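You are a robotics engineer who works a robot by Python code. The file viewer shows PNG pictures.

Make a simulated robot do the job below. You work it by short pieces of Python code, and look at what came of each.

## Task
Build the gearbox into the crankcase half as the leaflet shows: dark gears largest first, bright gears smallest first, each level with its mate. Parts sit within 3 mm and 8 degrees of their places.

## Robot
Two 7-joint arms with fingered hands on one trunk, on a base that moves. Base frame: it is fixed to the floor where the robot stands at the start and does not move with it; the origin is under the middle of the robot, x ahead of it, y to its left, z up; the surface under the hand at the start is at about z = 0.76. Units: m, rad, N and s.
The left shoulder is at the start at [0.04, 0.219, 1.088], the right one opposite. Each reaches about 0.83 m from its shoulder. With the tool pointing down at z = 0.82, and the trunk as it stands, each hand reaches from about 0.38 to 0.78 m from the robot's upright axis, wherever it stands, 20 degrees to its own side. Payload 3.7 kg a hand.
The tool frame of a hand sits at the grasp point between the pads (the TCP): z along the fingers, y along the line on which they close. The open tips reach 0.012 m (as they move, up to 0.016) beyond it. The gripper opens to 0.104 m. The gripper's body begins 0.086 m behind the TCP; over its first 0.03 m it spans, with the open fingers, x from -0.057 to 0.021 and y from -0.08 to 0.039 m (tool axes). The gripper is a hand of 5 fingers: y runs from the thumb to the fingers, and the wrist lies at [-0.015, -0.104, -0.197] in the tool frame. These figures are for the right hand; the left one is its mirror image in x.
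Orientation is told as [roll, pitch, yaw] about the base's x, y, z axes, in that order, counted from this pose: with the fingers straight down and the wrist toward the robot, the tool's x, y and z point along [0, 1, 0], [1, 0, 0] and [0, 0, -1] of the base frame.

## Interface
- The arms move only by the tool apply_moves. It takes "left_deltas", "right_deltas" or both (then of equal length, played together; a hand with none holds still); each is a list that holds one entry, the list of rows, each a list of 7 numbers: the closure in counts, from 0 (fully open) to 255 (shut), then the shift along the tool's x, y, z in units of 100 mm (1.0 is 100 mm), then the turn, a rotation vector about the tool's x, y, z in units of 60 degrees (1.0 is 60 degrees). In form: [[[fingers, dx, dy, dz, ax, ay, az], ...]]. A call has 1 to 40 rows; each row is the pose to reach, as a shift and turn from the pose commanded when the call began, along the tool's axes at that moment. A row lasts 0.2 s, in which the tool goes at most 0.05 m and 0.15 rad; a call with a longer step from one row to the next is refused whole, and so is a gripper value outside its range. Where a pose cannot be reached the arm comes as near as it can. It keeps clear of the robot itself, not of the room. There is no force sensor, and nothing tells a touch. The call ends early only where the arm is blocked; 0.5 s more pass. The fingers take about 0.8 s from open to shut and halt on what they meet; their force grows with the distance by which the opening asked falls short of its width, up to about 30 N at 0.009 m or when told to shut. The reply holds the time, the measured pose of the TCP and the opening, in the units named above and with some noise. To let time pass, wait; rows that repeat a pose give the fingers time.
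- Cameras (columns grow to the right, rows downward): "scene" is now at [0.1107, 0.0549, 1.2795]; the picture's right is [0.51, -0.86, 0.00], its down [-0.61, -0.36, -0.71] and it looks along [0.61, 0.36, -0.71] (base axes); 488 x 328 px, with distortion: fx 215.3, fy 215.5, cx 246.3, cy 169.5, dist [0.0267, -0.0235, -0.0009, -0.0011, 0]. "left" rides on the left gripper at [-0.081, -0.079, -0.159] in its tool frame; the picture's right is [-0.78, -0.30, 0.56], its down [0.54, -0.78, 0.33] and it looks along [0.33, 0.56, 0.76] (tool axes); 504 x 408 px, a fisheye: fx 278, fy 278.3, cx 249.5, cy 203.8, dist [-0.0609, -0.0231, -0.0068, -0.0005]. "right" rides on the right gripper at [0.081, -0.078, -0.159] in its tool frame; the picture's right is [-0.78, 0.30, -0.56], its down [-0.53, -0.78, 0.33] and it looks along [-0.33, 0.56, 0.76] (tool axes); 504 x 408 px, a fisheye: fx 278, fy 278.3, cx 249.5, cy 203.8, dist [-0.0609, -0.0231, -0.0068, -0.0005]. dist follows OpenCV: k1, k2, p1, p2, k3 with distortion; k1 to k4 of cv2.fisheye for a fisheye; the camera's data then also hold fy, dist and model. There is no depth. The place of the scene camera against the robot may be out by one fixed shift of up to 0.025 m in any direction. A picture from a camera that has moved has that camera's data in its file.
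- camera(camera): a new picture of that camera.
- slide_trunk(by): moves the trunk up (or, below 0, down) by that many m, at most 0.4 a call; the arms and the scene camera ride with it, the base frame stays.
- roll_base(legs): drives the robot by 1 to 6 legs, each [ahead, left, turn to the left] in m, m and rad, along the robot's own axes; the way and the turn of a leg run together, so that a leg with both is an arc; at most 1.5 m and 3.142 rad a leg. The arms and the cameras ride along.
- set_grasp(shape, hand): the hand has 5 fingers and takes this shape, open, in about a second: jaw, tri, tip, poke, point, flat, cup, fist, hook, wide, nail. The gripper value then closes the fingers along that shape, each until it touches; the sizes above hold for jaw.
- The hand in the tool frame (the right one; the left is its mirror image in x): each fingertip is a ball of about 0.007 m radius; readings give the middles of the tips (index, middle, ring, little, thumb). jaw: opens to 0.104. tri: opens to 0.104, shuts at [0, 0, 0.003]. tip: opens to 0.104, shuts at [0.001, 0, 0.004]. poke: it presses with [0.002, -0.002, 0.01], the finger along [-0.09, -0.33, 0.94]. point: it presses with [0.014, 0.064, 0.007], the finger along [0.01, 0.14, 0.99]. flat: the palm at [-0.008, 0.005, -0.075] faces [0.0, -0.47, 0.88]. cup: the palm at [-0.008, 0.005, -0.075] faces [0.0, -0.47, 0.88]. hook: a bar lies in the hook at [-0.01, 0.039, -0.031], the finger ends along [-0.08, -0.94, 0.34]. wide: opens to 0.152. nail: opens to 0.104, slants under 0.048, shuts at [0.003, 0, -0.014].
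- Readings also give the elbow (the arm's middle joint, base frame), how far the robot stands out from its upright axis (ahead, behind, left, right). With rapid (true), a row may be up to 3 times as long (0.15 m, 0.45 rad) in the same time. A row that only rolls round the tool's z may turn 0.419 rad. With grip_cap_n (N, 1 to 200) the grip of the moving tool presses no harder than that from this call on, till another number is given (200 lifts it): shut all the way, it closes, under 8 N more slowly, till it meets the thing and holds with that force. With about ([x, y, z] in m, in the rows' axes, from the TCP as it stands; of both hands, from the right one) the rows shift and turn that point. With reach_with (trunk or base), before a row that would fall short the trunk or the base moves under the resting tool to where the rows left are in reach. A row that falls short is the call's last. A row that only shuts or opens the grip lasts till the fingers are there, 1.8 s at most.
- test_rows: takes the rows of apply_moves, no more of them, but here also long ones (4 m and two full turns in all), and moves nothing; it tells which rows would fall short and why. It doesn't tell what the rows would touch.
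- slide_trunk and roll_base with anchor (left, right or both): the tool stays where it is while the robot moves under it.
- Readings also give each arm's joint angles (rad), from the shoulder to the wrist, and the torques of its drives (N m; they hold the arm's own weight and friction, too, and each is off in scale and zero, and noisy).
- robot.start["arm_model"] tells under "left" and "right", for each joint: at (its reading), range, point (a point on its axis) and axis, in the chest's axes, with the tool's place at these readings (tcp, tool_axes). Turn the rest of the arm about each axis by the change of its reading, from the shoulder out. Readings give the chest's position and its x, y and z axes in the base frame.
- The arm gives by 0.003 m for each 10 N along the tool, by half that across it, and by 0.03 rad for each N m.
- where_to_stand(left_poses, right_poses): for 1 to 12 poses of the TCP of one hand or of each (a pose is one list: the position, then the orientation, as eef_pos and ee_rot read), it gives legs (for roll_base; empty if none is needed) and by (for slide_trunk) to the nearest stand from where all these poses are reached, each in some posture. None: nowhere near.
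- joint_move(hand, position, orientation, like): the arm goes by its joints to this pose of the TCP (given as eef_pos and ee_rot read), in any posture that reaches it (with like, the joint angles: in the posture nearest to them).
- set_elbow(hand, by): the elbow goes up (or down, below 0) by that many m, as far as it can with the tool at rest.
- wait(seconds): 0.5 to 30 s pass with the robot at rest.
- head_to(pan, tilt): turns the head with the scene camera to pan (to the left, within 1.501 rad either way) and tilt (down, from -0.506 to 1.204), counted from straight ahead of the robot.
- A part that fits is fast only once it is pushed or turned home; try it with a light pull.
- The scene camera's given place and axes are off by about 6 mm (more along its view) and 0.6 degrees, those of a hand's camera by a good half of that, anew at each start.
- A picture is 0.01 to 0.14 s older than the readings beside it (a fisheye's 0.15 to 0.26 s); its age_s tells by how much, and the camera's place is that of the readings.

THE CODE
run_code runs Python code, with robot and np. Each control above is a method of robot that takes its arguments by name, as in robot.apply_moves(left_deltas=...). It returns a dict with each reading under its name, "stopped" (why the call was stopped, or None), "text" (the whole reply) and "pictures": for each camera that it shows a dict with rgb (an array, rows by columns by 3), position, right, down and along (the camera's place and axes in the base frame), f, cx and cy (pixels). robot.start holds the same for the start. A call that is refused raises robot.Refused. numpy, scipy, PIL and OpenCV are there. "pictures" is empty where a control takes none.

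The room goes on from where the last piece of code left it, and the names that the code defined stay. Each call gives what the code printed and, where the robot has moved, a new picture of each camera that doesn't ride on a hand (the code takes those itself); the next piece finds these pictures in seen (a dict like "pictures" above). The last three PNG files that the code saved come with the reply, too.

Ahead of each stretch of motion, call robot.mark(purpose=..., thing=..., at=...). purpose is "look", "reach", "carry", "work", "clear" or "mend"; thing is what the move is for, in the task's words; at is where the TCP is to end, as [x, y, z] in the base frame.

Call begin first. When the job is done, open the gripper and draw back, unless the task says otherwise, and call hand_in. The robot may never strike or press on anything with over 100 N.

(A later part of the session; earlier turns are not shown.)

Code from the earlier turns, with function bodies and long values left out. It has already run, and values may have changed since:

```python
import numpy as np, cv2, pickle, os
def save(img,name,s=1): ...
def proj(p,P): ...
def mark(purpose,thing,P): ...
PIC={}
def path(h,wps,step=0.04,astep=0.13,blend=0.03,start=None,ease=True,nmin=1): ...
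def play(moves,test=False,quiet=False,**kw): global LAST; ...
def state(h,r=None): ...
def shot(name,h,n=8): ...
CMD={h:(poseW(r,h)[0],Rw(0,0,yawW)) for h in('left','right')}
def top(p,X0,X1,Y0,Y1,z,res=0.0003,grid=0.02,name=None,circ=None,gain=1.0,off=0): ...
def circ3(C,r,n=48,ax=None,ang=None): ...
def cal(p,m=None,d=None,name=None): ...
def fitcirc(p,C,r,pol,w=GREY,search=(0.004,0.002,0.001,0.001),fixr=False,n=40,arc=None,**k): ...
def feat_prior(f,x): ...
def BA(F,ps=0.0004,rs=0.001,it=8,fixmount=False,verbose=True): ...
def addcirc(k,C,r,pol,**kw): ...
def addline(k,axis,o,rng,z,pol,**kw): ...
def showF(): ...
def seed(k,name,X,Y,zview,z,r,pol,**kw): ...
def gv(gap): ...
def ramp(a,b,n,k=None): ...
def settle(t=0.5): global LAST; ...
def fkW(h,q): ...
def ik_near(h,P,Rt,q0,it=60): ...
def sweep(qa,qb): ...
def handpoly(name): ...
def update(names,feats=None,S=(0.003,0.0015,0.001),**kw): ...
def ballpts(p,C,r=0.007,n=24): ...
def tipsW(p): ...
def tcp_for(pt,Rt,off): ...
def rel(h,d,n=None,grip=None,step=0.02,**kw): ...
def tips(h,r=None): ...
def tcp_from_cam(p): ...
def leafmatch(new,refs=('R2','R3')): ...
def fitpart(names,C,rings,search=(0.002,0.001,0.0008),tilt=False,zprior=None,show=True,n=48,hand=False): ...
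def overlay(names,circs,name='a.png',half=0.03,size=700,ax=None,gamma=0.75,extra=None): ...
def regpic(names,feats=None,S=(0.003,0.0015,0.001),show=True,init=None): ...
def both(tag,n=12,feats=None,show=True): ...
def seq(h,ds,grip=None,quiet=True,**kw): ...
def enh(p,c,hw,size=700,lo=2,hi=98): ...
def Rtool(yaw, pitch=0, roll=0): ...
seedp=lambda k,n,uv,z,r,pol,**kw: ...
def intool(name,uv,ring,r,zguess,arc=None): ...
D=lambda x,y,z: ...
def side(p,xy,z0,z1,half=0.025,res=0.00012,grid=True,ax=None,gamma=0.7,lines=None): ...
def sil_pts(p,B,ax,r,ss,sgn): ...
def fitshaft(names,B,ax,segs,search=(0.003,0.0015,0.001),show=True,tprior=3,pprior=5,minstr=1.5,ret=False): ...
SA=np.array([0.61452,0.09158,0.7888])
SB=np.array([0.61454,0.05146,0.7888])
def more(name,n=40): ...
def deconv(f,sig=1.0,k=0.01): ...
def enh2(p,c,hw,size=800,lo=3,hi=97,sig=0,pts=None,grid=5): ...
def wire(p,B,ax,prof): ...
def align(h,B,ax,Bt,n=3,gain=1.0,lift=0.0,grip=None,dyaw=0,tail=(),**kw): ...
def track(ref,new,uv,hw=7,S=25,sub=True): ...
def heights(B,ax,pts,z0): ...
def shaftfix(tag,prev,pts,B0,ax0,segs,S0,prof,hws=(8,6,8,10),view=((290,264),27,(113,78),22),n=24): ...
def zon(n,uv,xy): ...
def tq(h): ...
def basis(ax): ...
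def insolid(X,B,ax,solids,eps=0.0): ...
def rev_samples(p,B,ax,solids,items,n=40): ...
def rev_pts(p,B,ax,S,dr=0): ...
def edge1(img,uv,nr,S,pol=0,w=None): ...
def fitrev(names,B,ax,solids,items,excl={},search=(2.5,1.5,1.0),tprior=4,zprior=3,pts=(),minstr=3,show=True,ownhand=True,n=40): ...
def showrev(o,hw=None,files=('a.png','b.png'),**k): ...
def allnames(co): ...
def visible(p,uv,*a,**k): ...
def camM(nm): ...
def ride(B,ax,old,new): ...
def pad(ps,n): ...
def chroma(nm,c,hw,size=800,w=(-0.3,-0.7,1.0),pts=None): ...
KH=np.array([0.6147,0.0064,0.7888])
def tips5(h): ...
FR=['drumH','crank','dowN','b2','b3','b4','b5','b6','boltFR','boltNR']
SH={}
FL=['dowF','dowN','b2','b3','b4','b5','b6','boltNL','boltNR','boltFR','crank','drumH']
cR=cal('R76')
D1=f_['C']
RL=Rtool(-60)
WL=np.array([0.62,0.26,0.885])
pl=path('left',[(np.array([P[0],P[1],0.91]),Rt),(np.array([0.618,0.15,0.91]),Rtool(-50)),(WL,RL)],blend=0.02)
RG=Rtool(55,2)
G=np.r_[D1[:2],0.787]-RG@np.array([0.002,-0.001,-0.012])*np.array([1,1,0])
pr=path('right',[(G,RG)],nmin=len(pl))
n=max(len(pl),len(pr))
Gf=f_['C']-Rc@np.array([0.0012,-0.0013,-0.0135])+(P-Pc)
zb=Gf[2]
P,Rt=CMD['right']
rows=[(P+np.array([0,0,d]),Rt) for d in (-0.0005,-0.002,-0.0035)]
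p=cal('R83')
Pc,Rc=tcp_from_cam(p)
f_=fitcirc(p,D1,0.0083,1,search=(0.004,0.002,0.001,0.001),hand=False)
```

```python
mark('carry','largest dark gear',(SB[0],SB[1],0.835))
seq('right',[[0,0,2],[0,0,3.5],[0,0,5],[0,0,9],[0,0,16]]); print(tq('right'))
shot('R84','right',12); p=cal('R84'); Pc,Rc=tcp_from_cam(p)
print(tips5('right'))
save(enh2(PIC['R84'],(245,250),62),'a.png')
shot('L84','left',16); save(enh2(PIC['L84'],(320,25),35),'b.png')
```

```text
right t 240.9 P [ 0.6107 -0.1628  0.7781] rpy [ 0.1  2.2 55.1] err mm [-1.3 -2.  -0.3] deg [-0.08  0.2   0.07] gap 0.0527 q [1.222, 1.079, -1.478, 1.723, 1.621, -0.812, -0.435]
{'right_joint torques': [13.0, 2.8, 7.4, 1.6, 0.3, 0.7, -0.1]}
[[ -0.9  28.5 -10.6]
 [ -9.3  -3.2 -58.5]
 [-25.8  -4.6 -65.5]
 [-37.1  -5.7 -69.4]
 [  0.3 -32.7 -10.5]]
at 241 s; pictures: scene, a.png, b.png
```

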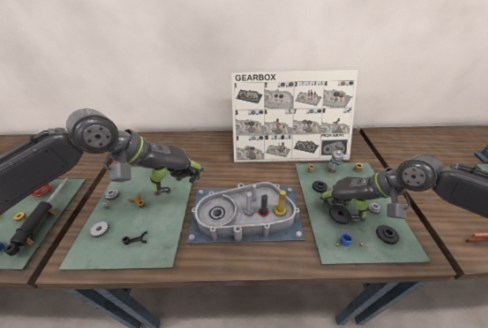

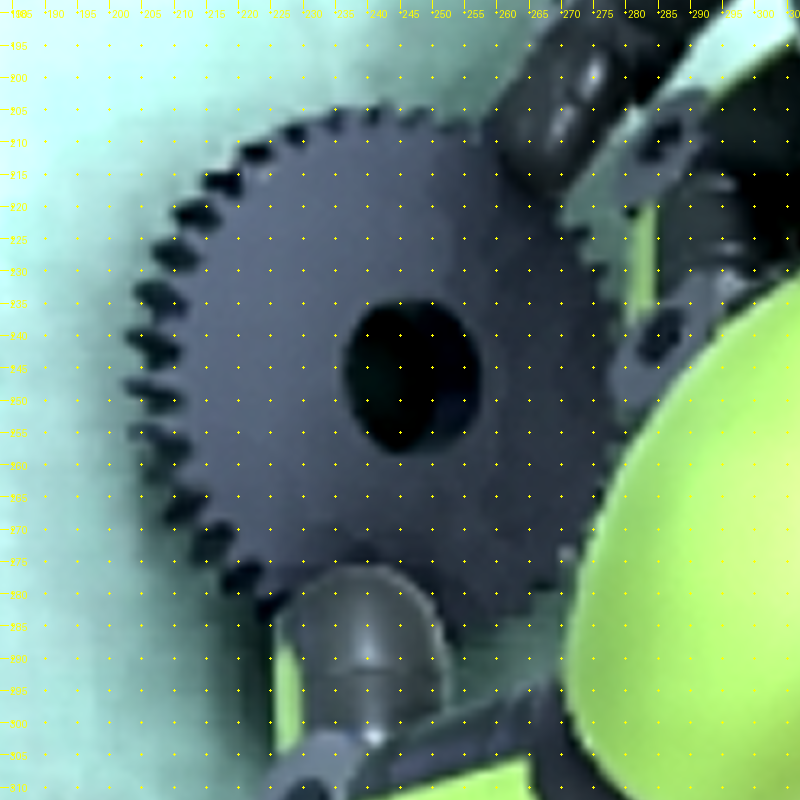

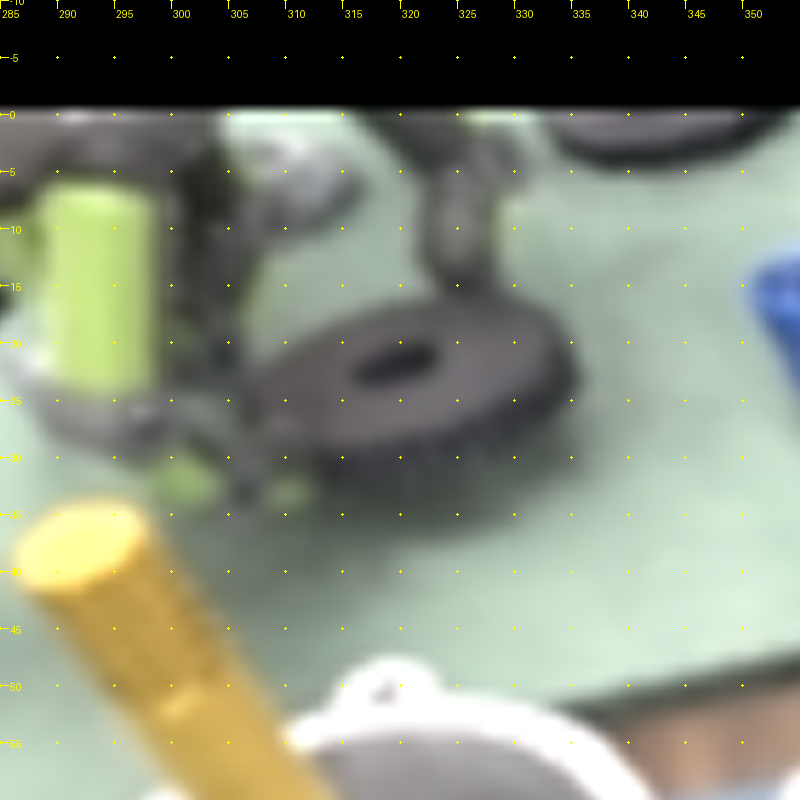

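```python
FLw=['dowF','dowN','b2','b3','b4','b5','boltNL','boltNR','crank']
regpic(['R84'],feats=FR,show=False); regpic(['L84'],feats=FLw,show=False)
p=cal('R84'); Pc,Rc=tcp_from_cam(p)
DS=[(0,0.008,0.027,0.0085)]
DI=[('c',0.008,0.0085,dict(inner=1,pol=1)),('c',0.008,0.0272,dict(pol=1,free=1,pics='L')),('c',0,0.0272,dict(pol=1,free=1,pics='L'))]
o=fitrev(['L84','R84'],Pc+Rc@np.array([0.002,-0.001,0.001]),[0,0,1],DS,DI,search=(3,2,1),tprior=8,zprior=3,excl={'L':[(295,20,312,40),(321,10,329,17)]})
print(np.round((o['B']-Pc)@Rc*1e3,1),np.round(Pc,4))
def gearwire(p,B,ax,r,th=0.008,n=90):
    e1,e2=basis(ax); a=np.arange(n)*2*np.pi/n
    return proj(p,B+ax*th+r*(np.cos(a)[:,None]*e1+np.sin(a)[:,None]*e2))
showrev(o,hw=25,files=('b.png',))
save(enh2(PIC['R84'],(245,247),48,pts=np.vstack([gearwire(p,o['B'],o['ax'],r_) for r_ in (0.0085,0.0255,0.0288)])),'a.png')
p3=cal('R83'); o3=fitrev(['R83'],D1-np.array([0,0,0.008]),[0,0,1],DS,DI[:1],search=(3,2,1),tprior=0.1,zprior=0.1)
save(enh2(PIC['R83'],(248,247),48,pts=np.vstack([gearwire(p3,o3['B'],o3['ax'],r_) for r_ in (0.0085,0.0255,0.0288)])),'c.png')
```

```text
B [ 0.6089  -0.16018  0.77724] tilt deg [-3.06 -5.95] sd mm [0.16 0.12 0.16] [0.84 0.76] {'L84': (59, 64), 'R84': (38, 40)} dr [-0.5, 1.9, 1.4, -0.2, 0.0, 0.0]
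[4.  0.3 1.2] [ 0.6121 -0.1627  0.7784]
B [ 0.61428 -0.15906  0.7672 ] tilt deg [-0.01  0.  ] sd mm [0.11 0.08 0.1 ] [0.1 0.1] {'R83': (35, 38)} dr [0.0]
at 241 s; pictures: b.png, a.png, c.png
```

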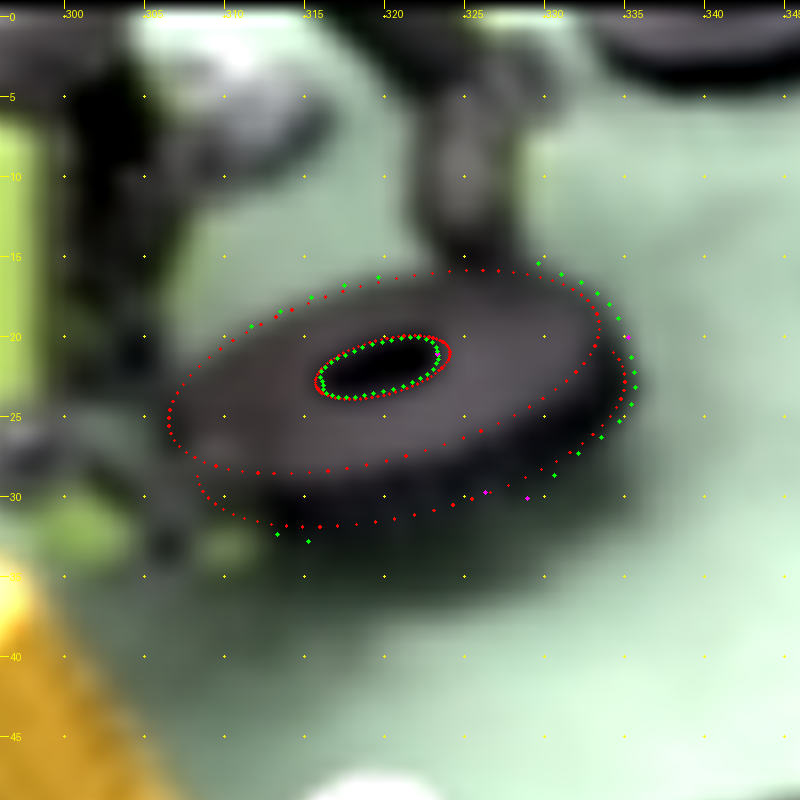

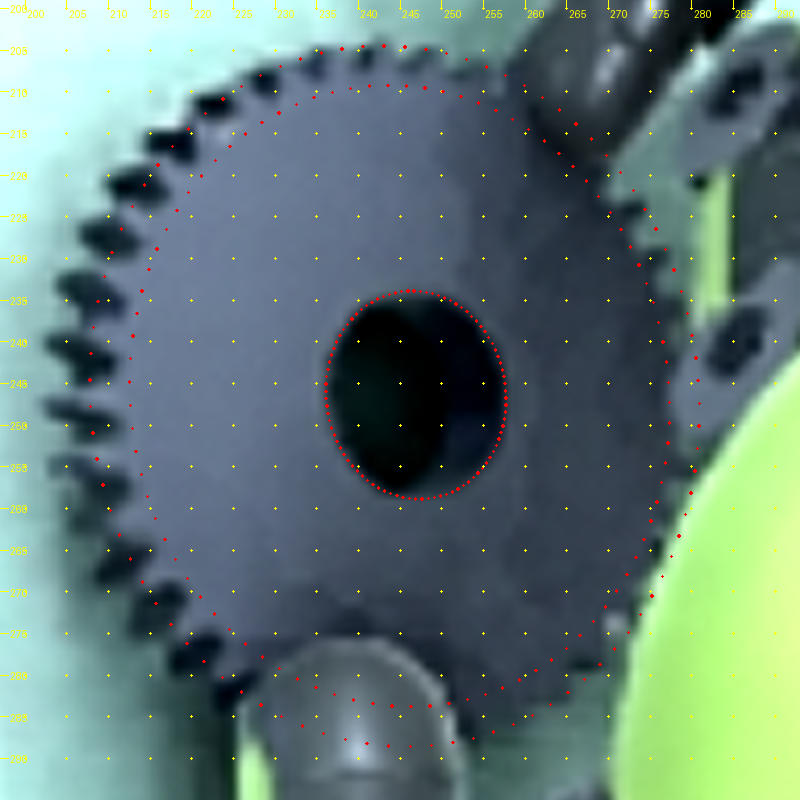

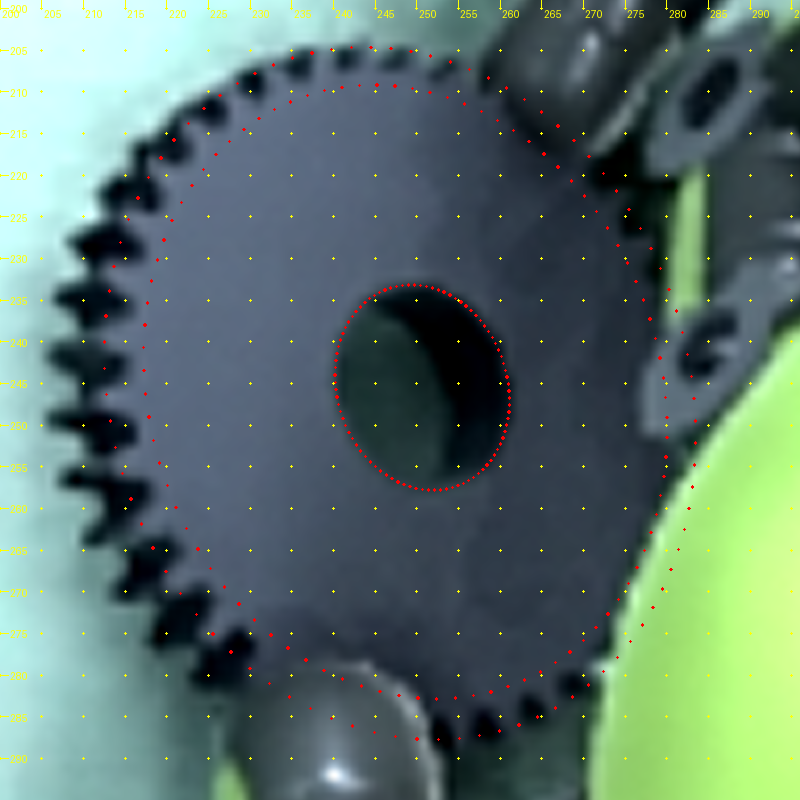

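```python
settle(1.0); state('right')
shot('R85','right',12)
for uv in ((246,246),(210,240),(228,208),(215,272),(240,282),(266,208)):
    t_,s_=track('R84','R85',uv,hw=12 if uv==(246,246) else 6,S=3); print(uv,np.round(t_-np.array(uv),2),s_)
print(tips5('right'))
save(enh2(PIC['R85'],(245,247),52,lo=1,hi=75),'a.png')
save(enh2(PIC['R81'],(245,290),30,lo=1,hi=90),'b.png')
```

```text
right t 241.9 P [ 0.6108 -0.1627  0.7781] rpy [ 0.1  2.2 55.1] err mm [-1.3 -1.9 -0.3] deg [-0.08  0.2   0.07] gap 0.0527 q [1.222, 1.079, -1.478, 1.723, 1.621, -0.812, -0.435]
(246, 246) [-0.02 -0.03] 1.0
(210, 240) [0.   0.03] 1.0
(228, 208) [-0.14 -0.1 ] 1.0
(215, 272) [ 0.02 -0.02] 1.0
(240, 282) [-0.02  0.2 ] 1.0
(266, 208) [-0.06  0.  ] 0.99
[[ -0.9  28.5 -10.6]
 [ -9.3  -3.2 -58.5]
 [-25.8  -4.6 -65.5]
 [-37.1  -5.7 -69.4]
 [  0.3 -32.7 -10.5]]
at 242 s; pictures: scene, a.png, b.png
```

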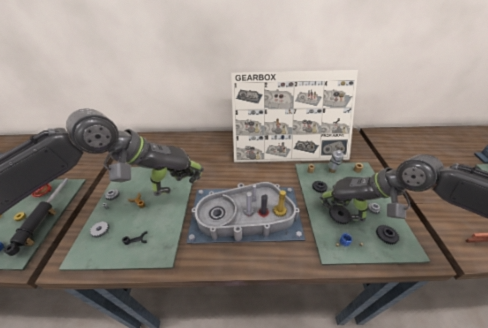

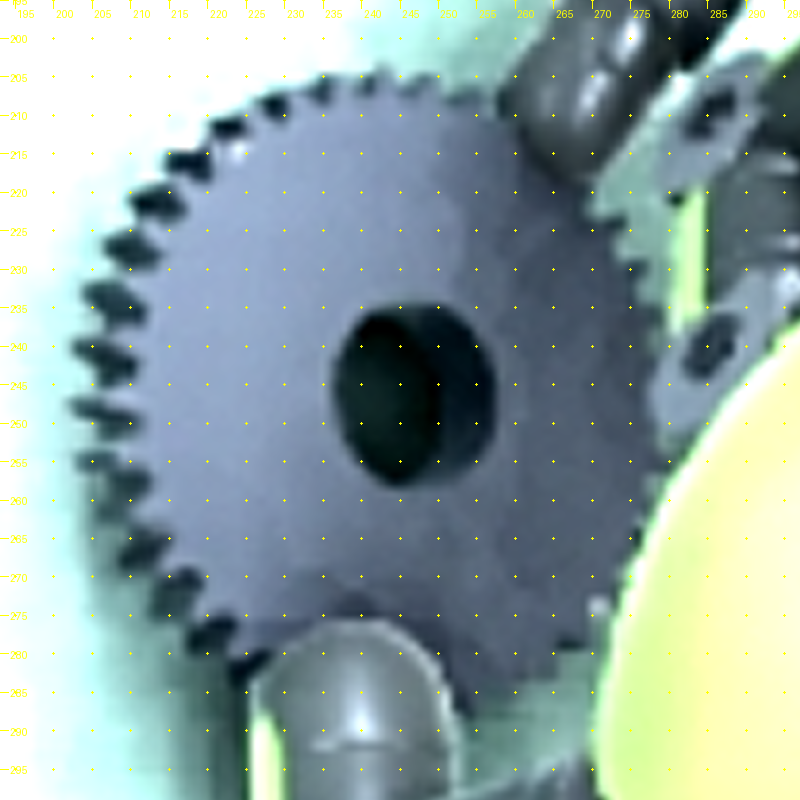

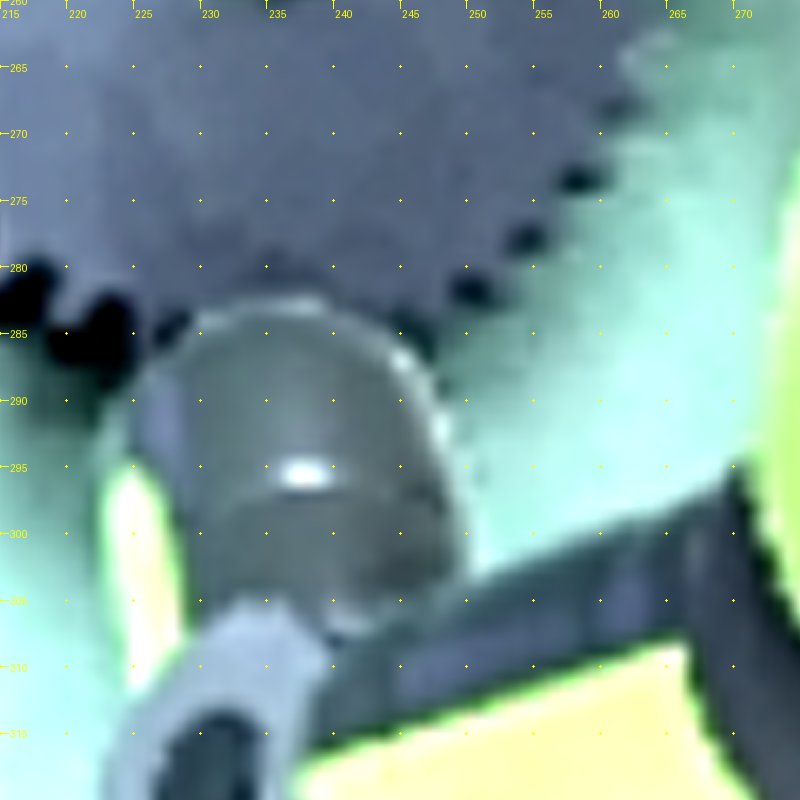

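```python
from scipy.spatial.transform import Rotation as Rot
def level_R(Rt,ax,dyaw=0):
    v=np.cross(ax,[0,0,1.]); s=np.linalg.norm(v); Rl=Rot.from_rotvec(v/max(s,1e-9)*np.arcsin(s)).as_matrix()
    return Rot.from_euler('z',dyaw,degrees=True).as_matrix()@Rl@Rt
oG=o; P,R0_=CMD['right']; bt=(o['B']-Pc)@Rc
Rt=level_R(R0_,o['ax'],-48); R1_=level_R(R0_,o['ax'],-8)
H=SH['out']+np.array([0,0,0.008])-Rt@bt
ps=path('right',[(P+np.array([0,0.002,0.05]),R1_),(np.array([0.614,-0.10,0.892]),level_R(R0_,o['ax'],-25)),(np.array([H[0],H[1],0.892]),Rt),(H,Rt)],blend=0.014,step=0.022,astep=0.09)
print(np.round([p[0] for p in ps],3))
play({'right':(ps,None)},test=True)
play({'right':(ps,None)},quiet=True); settle(); state('right')
shot('L86','left',24); shot('R86','right',24)
FR2=['drumH','crank','dowN','dowF','b1','b2','b3','b4','b5','b6','boltFL','boltNL','boltFR','boltNR']
regpic(['L86'],feats=FLw); regpic(['R86'],feats=FR2)
save(PIC['R86']['rgb'],'c.png',2)
save(enh2(PIC['R86'],(240,250),52),'a.png'); save(enh2(PIC['L86'],(295,65),42),'b.png')
```

```text
[[ 0.612 -0.16   0.788]
 [ 0.612 -0.16   0.809]
 [ 0.612 -0.156  0.828]
 [ 0.613 -0.145  0.844]
 [ 0.613 -0.131  0.859]
 [ 0.613 -0.117  0.874]
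 [ 0.614 -0.102  0.888]
 [ 0.614 -0.084  0.892]
 [ 0.614 -0.063  0.892]
 [ 0.615 -0.043  0.892]
 [ 0.615 -0.022  0.892]
 [ 0.615 -0.002  0.892]
 [ 0.615  0.019  0.892]
 [ 0.615  0.039  0.891]
 [ 0.615  0.047  0.88 ]
 [ 0.615  0.047  0.869]
 [ 0.615  0.047  0.864]]
every row is in reach
right fingertips at the last pose, as now bent (base frame): [[0.565, 0.317, 0.87], [0.549, 0.297, 0.922], [0.557, 0.283, 0.93], [0.563, 0.273, 0.934], [0.513, 0.285, 0.879]]
right t 246.9 P [0.6146 0.0469 0.8641] rpy [-1.   8.8  7.1] err mm [-0.9 -0.5  0.2] deg [-0.12  0.14  0.16] gap 0.0531 q [1.497, 0.447, -1.545, 1.822, 1.031, -1.44, 1.264]
L86 [ 0.02  0.27 -0.19] [ 0.05 -0.01  0.04] {'dowF': 6.1, 'dowN': 5.0, 'b2': 7.9, 'b3': 4.8, 'b4': 20.2, 'b5': 1.9, 'boltNL': 3.5, 'boltNR': 0.6, 'crank': 19.3}
R86 [ 1.33 -0.52 -1.01] [-0.06 -0.06 -0.1 ] {'crank': 21.3, 'dowN': 43.3, 'dowF': 8.7, 'b1': 4.8, 'b2': 6.7, 'b3': 34.4, 'b4': 23.1, 'boltFL': 0.3, 'boltNL': 4.9, 'boltNR': 1.8}
at 247 s; pictures: scene, c.png, a.png, b.png
```

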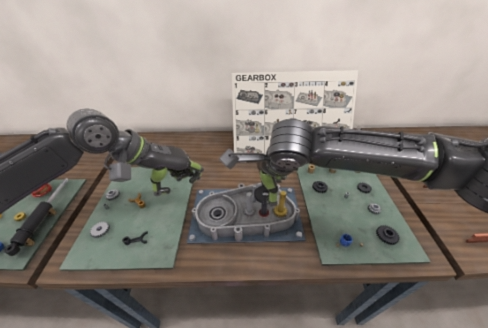

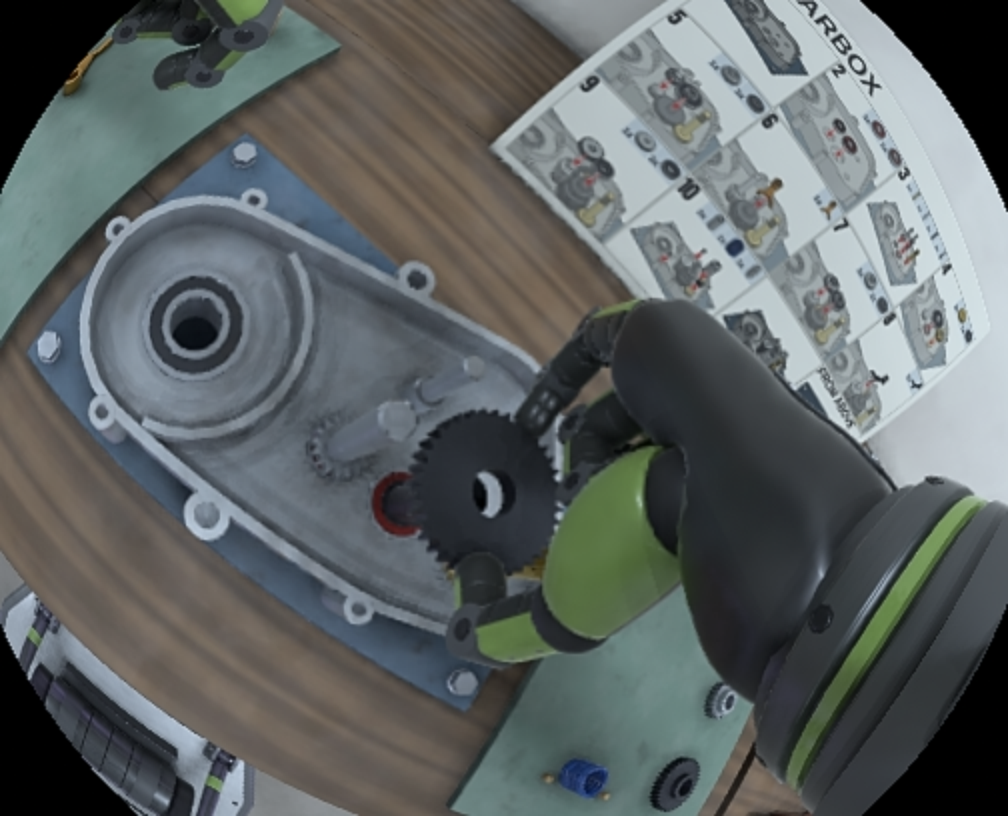

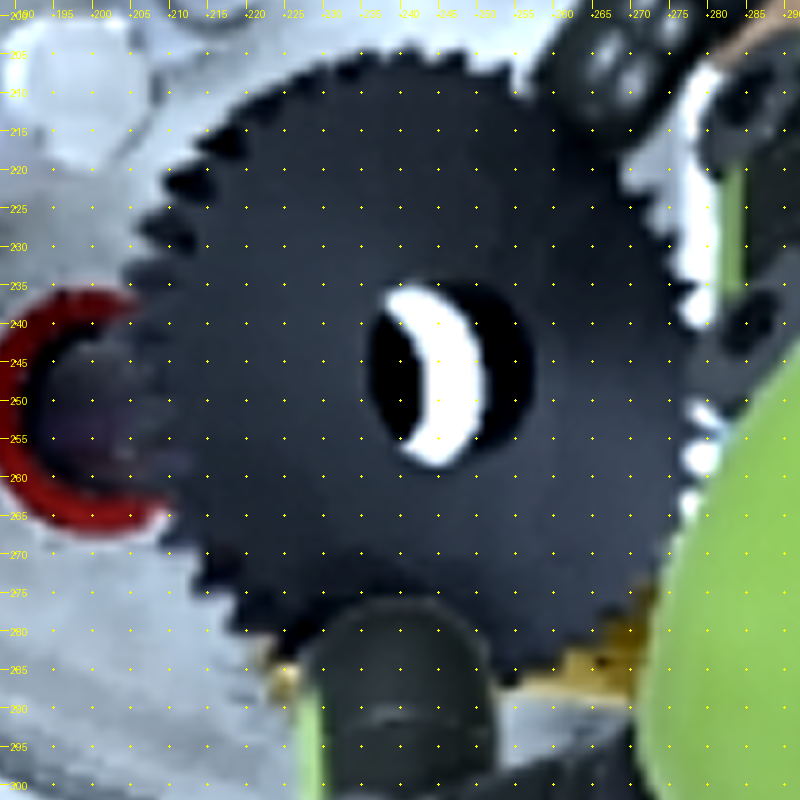

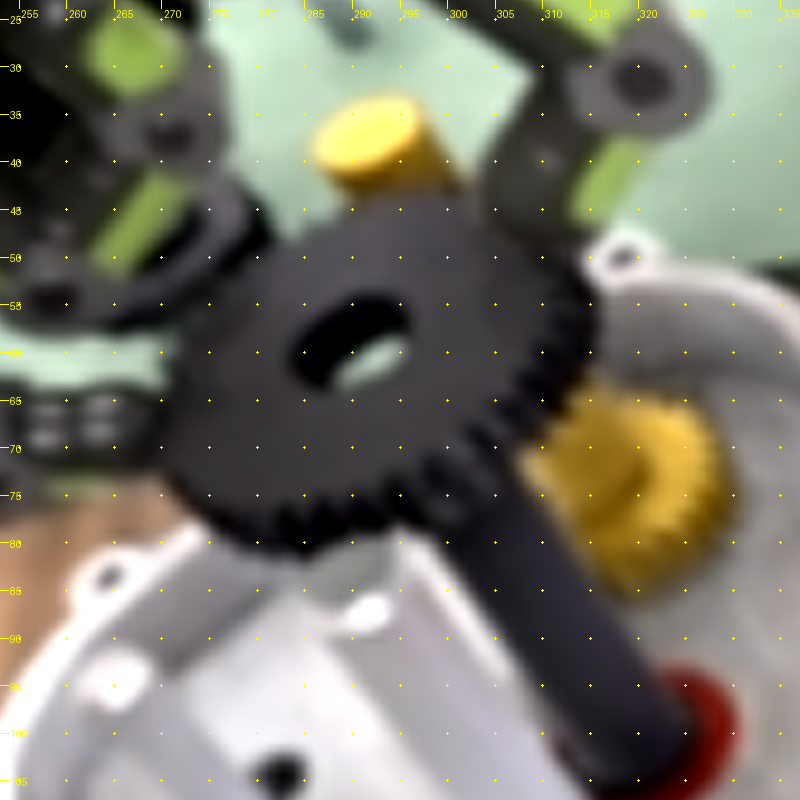

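```python
Bp,axp=ride(oG['B'],oG['ax'],'R84','R86')
DI=[('c',0.008,0.0084,dict(inner=1)),('c',0,0.0084,dict(inner=1,pol=-1)),('c',0.008,0.0275,dict(pol=1,free=1,pics='L')),('c',0,0.0275,dict(pol=1,free=1,pics='L'))]
o=fitrev(['L86','R86'],Bp,axp,DS,DI,search=(2.5,1.5,1),tprior=4,zprior=3,excl={'L':[(255,35,283,76),(286,30,320,50),(284,77,312,90)]})
showrev(o,hw=28)
print(np.round((o['B']-SH['out'])*1e3,2))
cR,cL=cal('R86'),cal('L86')
f_=fitcirc(cR,SB,0.0147,-1,w=(1,-.5,-.5),search=(0.0015,0.001,0.001),hand=False); print('red R',np.round((f_['C']-SB)*1e3,2),f_['r'],f_['n'])
f_=fitcirc(cL,SB,0.0147,-1,w=(1,-.5,-.5),search=(0.0015,0.001,0.001),hand=False); print('red L',np.round((f_['C']-SB)*1e3,2),f_['r'],f_['n'])
pts_=np.vstack([proj(cR,circ3(SH['out'],0.0078,60)),proj(cR,circ3(SH['in'],0.0065,40)),proj(cR,circ3(SB,0.0147,60))])
ptl=np.vstack([proj(cL,circ3(SH[k],r_,30)) for k,r_ in (('in',0.0065),('kick',0.0075),('rod',0.0045),('out',0.008))]+[proj(cL,circ3(np.r_[SB[:2],z],0.008,30)) for z in (0.80,0.82)])
save(np.hstack([enh2(PIC['R86'],(220,235),38,size=700,pts=pts_),enh2(PIC['L86'],(295,70),38,size=700,pts=ptl)]),'c.png')
```

```text
B [0.61572 0.05024 0.86229] tilt deg [2.14 1.25] sd mm [0.13 0.15 0.21] [0.55 0.58] {'L86': (56, 65), 'R86': (50, 56)} dr [-0.3, 0.1, 0.2, 1.1, 0.0, -0.1, 0.0, 0.0]
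[ 0.7  -1.26  7.64]
red R [ 0.34 -0.26  0.  ] 0.014999020594698636 27
red L [ 0.36 -0.59  0.  ] 0.01502718920636049 24
at 247 s; pictures: a.png, b.png, c.png
```

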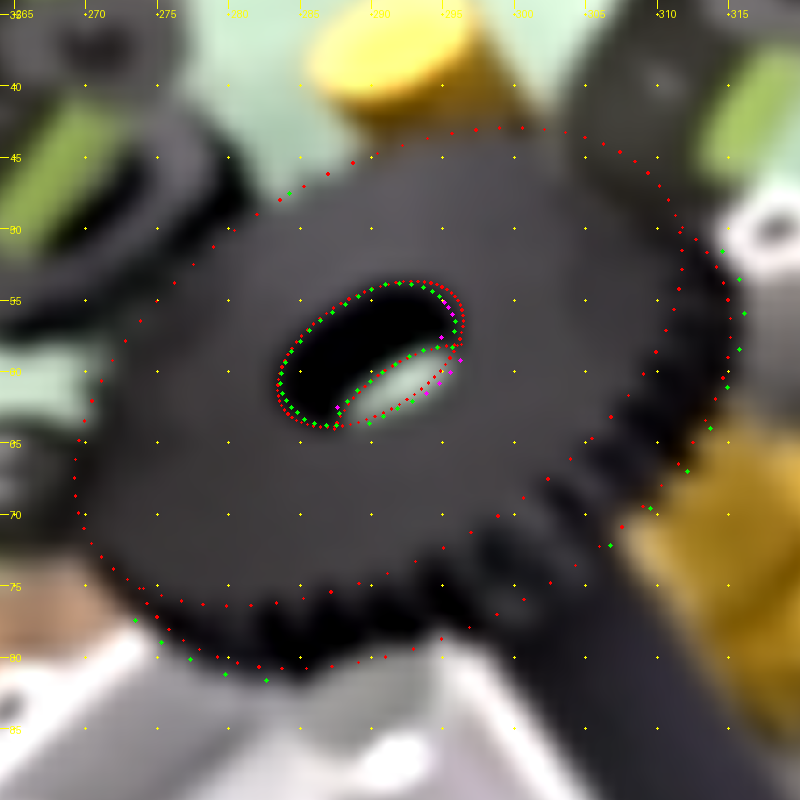

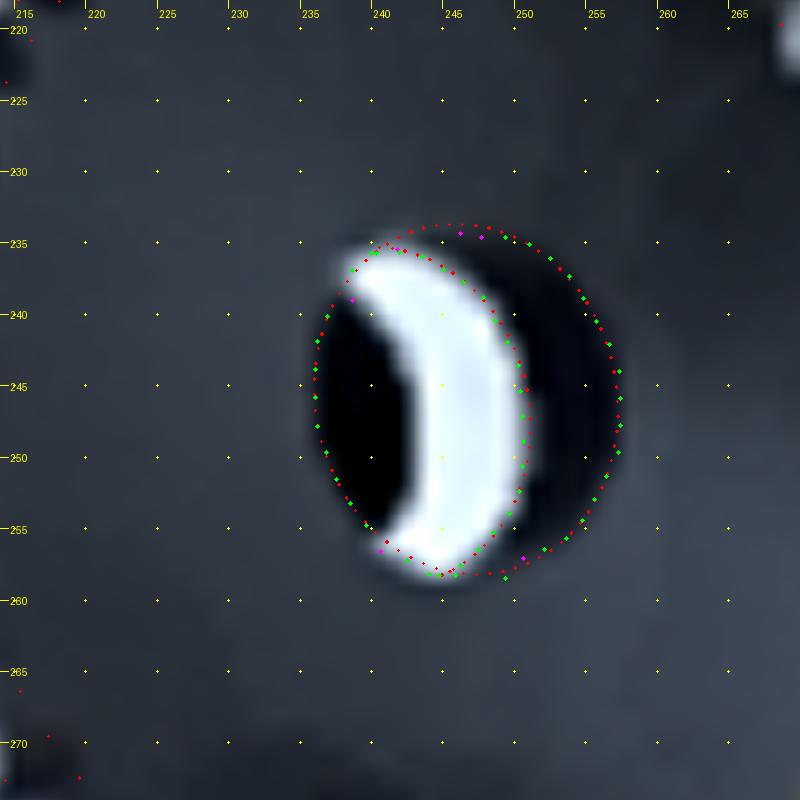

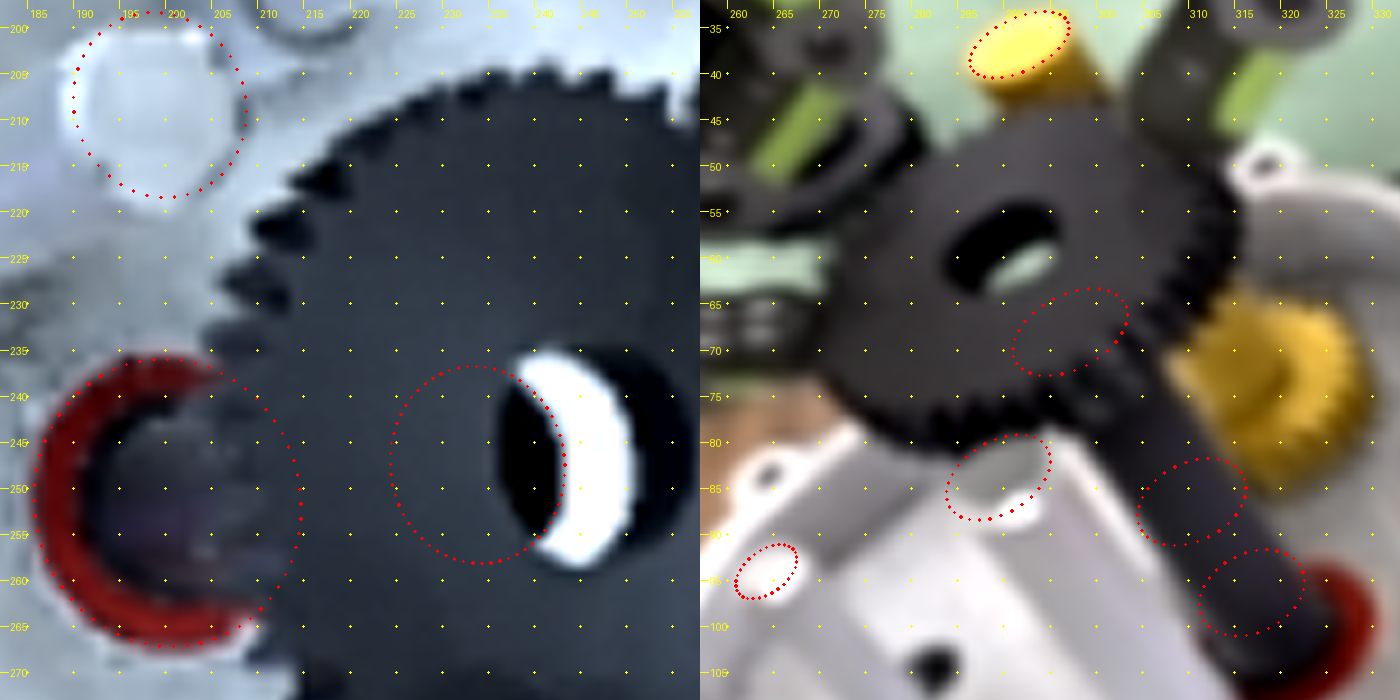

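```python
oG=o; TO=SH['out']+np.array([0.0002,-0.00025,0])
axh=np.array([0.8*o['ax'][0],0.8*o['ax'][1],1]); axh/=np.linalg.norm(axh)
align('right',o['B'],axh,TO+np.array([0,0,0.0025]),n=3)
shot('L87','left',24); shot('R87','right',24)
regpic(['L87'],feats=FLw,show=False); regpic(['R87'],feats=FR2,show=False)
Bp,axp=ride(oG['B'],oG['ax'],'R86','R87'); print(np.round((Bp-TO)*1e3,2),np.round(np.degrees(axp[:2]),2))
o=fitrev(['L87','R87'],Bp,axp,DS,DI[:1]+DI[2:],search=(2,1.5,1),tprior=1,zprior=1,excl={'L':[(255,35,286,79),(286,30,323,53),(284,77,312,90)]})
print(np.round((o['B']-TO)*1e3,2))
cR,cL=cal('R87'),cal('L87')
pts_=np.vstack([proj(cR,circ3(TO,0.0078,60)),gearwire(cR,Bp,axp,0.0084,0,40),gearwire(cR,Bp,axp,0.0084,0.008,40)])
ptl=np.vstack([proj(cL,circ3(np.r_[TO[:2],z],0.008,30)) for z in (0.80,0.82)]+[gearwire(cL,Bp,axp,0.0084,0.008,40)])
save(np.hstack([enh2(PIC['R87'],(244,246),20,size=700,pts=pts_,hi=85),enh2(PIC['L87'],(300,75),32,size=700,pts=ptl)]),'c.png')
```

```text
right t 248.3 P [0.616  0.0467 0.8591] rpy [-0.5  7.   7.2] err mm [ 1.1 -1.8  0.4] deg [-0.35  0.15  0.19] gap 0.0531 q [1.482, 0.461, -1.553, 1.854, 0.983, -1.421, 1.293]
[ 0.03 -0.58  2.32] [0.49 0.35]
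B [0.61524 0.05075 0.85709] tilt deg [0.17 0.41] sd mm [0.13 0.17 0.21] [0.63 0.68] {'L87': (48, 53), 'R87': (33, 38)} dr [-0.4, 0.0, 1.2, 0.0, 0.0, 0.0]
[ 0.02 -0.5   2.43]
at 248 s; pictures: scene, c.png
```

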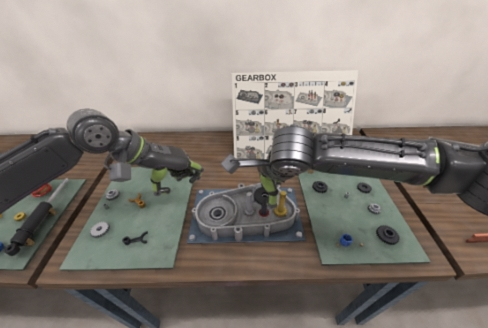

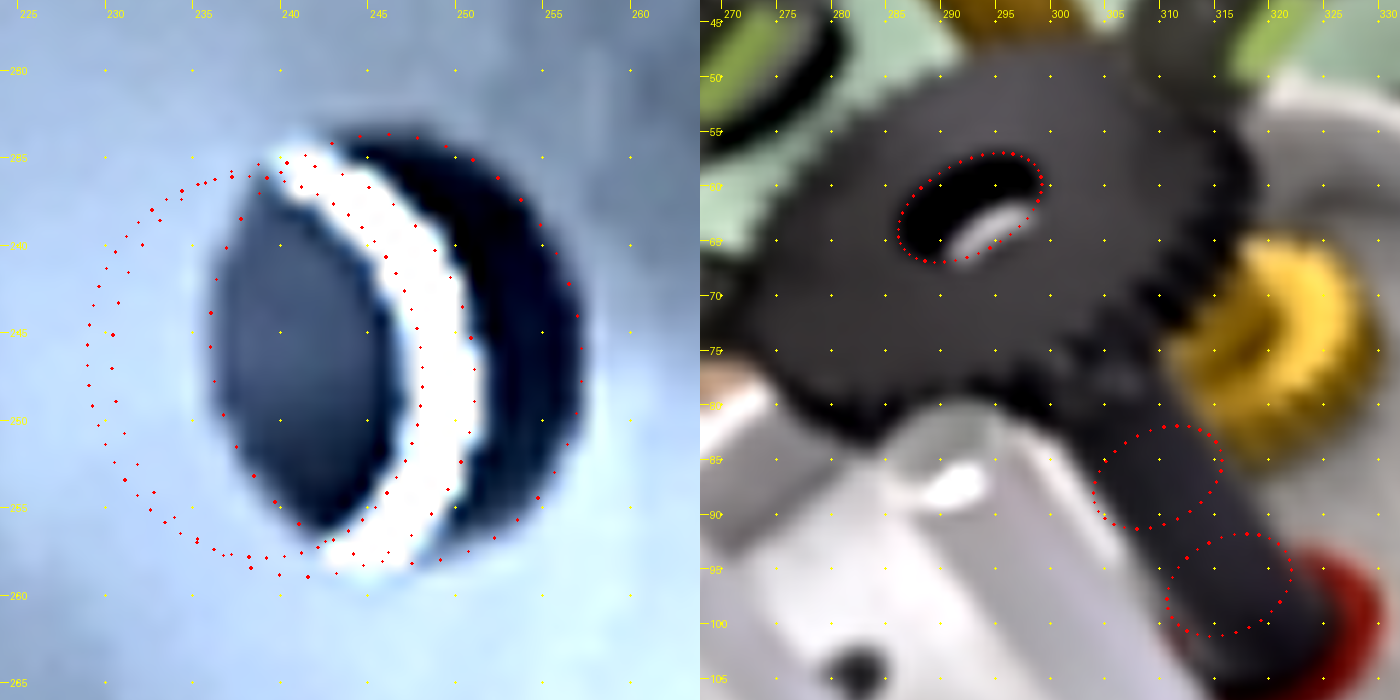

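```python
print(tq('right'))
seq('right',[[-0.1,0.7,-0.7],[-0.1,0.7,-2.5],[-0.1,0.7,-4.5],[-0.1,0.7,-6.5]]); print(tq('right'))
shot('L88','left',16); shot('R88','right',16)
regpic(['L88'],feats=FLw,show=False); regpic(['R88'],feats=FR2,show=False)
Bp,axp=ride(o['B'],o['ax'],'R87','R88'); print(np.round((Bp-TO)*1e3,2),np.round(np.degrees(axp[:2]),2))
for uv in ((212,222),(228,208),(215,272),(270,228)):
    t_,s_=track('R87','R88',uv,hw=6,S=3); print(uv,np.round(t_-np.array(uv),2),s_)
save(np.hstack([enh2(PIC['R88'],(242,246),46,size=700,hi=85),enh2(PIC['L88'],(300,75),32,size=700)]),'c.png')
```

```text
{'right_joint torques': [16.6, -0.4, 7.4, 0.7, -0.8, 0.2, -0.1]}
right t 249.8 P [0.6152 0.0481 0.8517] rpy [-0.5  7.   7.2] err mm [ 0.4 -1.1 -0.5] deg [-0.35  0.15  0.19] gap 0.0531 q [1.468, 0.459, -1.56, 1.852, 0.967, -1.412, 1.297]
{'right_joint torques': [16.6, 0.6, 7.4, 0.9, -0.7, 0.2, -0.0]}
[-0.35  0.07 -4.1 ] [0.07 0.46]
(212, 222) [-0.06  0.04] 0.99
(228, 208) [0.05 0.02] 0.99
(215, 272) [-0.01 -0.12] 0.99
(270, 228) [-0.05 -0.06] 0.99
at 250 s; pictures: scene, c.png
```

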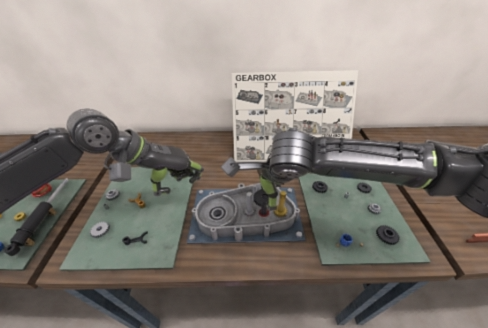

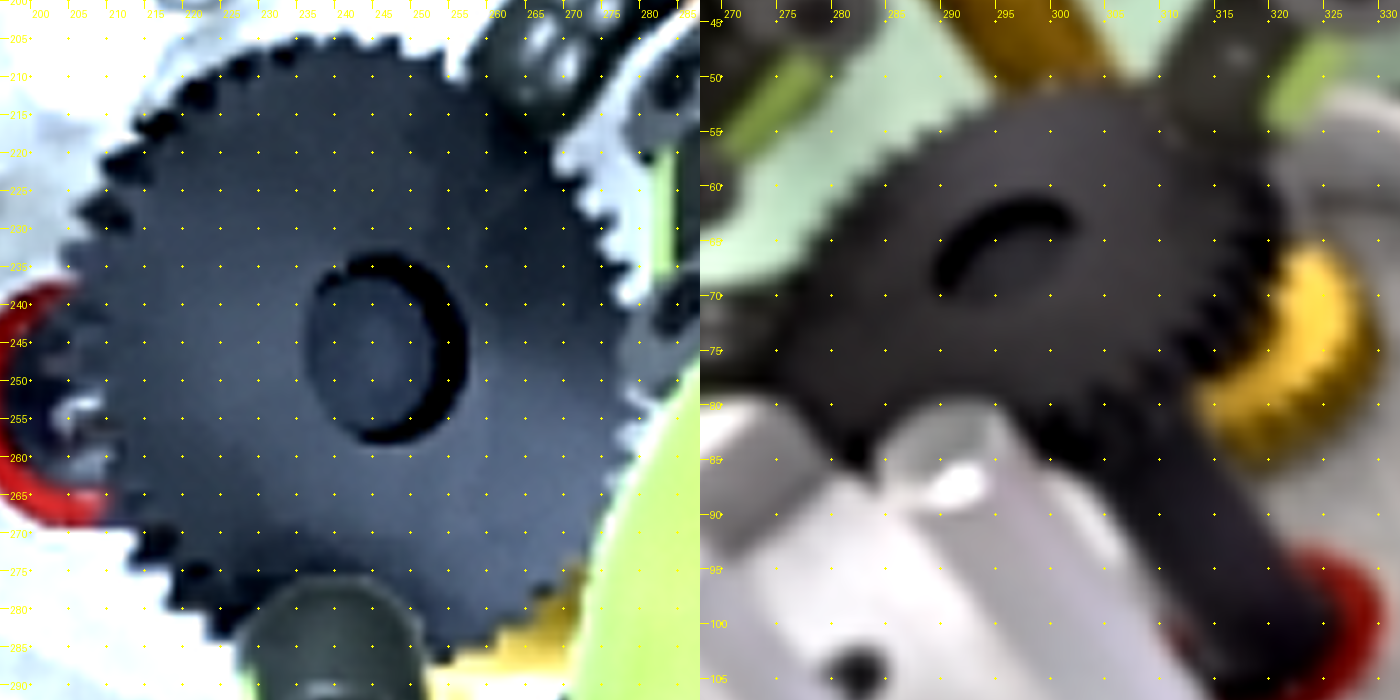

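```python
P,Rt=CMD['right']
rows=[(P+np.array(d)*1e-3,Rt) for d in ([0,0,-4],[0,0,-9],[0,0,-13],[0,0,-14],[0,0,-14])]
play({'right':(rows,[255]*4+[gv(0.064)])},quiet=True); settle(); state('right')
shot('L89','left',16); shot('R89','right',16)
regpic(['L89'],feats=FLw,show=False); regpic(['R89'],feats=FR2,show=False)
save(enh2(PIC['R89'],(220,245),60,hi=95),'a.png'); save(enh2(PIC['L89'],(305,90),50),'b.png')
```

```text
right t 252.4 P [0.6141 0.0467 0.8369] rpy [-0.5  7.   7.2] err mm [-0.7 -2.5 -1.3] deg [-0.35  0.15  0.19] gap 0.0636 q [1.443, 0.461, -1.574, 1.847, 0.937, -1.395, 1.302]
at 252 s; pictures: scene, a.png, b.png
```

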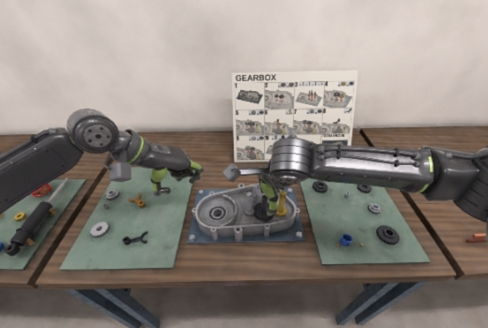

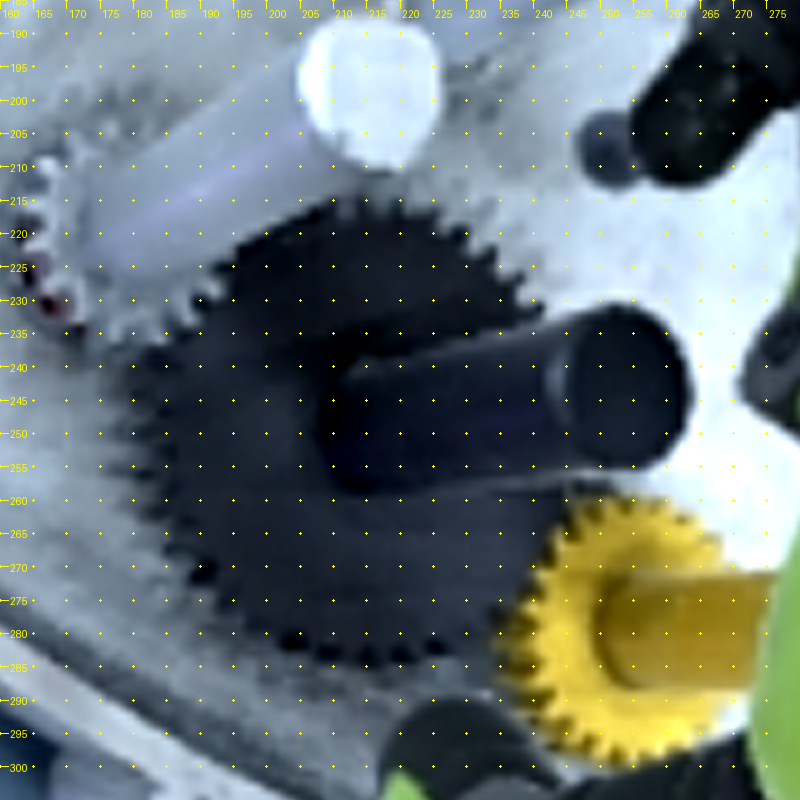

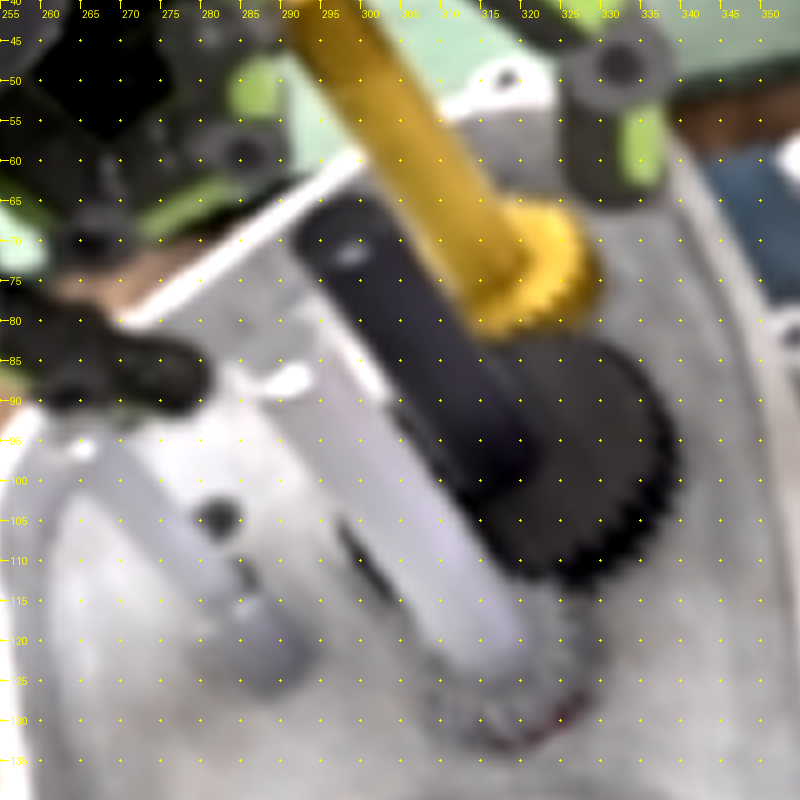

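```python
cR,cL=cal('R89'),cal('L89')
Z=np.array([0,0,1.])
def ringpts(p,xy,z,r,n=60): return proj(p,circ3(np.array([xy[0],xy[1],z]),r,n))
save(np.hstack([enh2(PIC['R89'],(215,250),48,size=700,pts=np.vstack([ringpts(cR,SB,0.7988,0.0287),ringpts(cR,KH,0.7988,0.018),ringpts(cR,SA,0.7988,0.0135)])),
 enh2(PIC['L89'],(318,98),36,size=700,pts=np.vstack([ringpts(cL,SB,0.7988,0.0287),ringpts(cL,KH,0.7988,0.018),ringpts(cL,SA,0.7988,0.0135)]))]),'a.png')
cR=cal('R76')
save(top(cR,0.50,0.76,-0.32,-0.09,0.7752,res=0.00025),'b.png')
save(np.hstack([enh2(PIC['L78'],(434,77),24,size=500),enh2(PIC['R76'],(163,380),34,size=500),enh2(PIC['R76'],(237,362),22,size=500)]),'c.png')
```

```text
at 252 s; pictures: a.png, b.png, c.png
```

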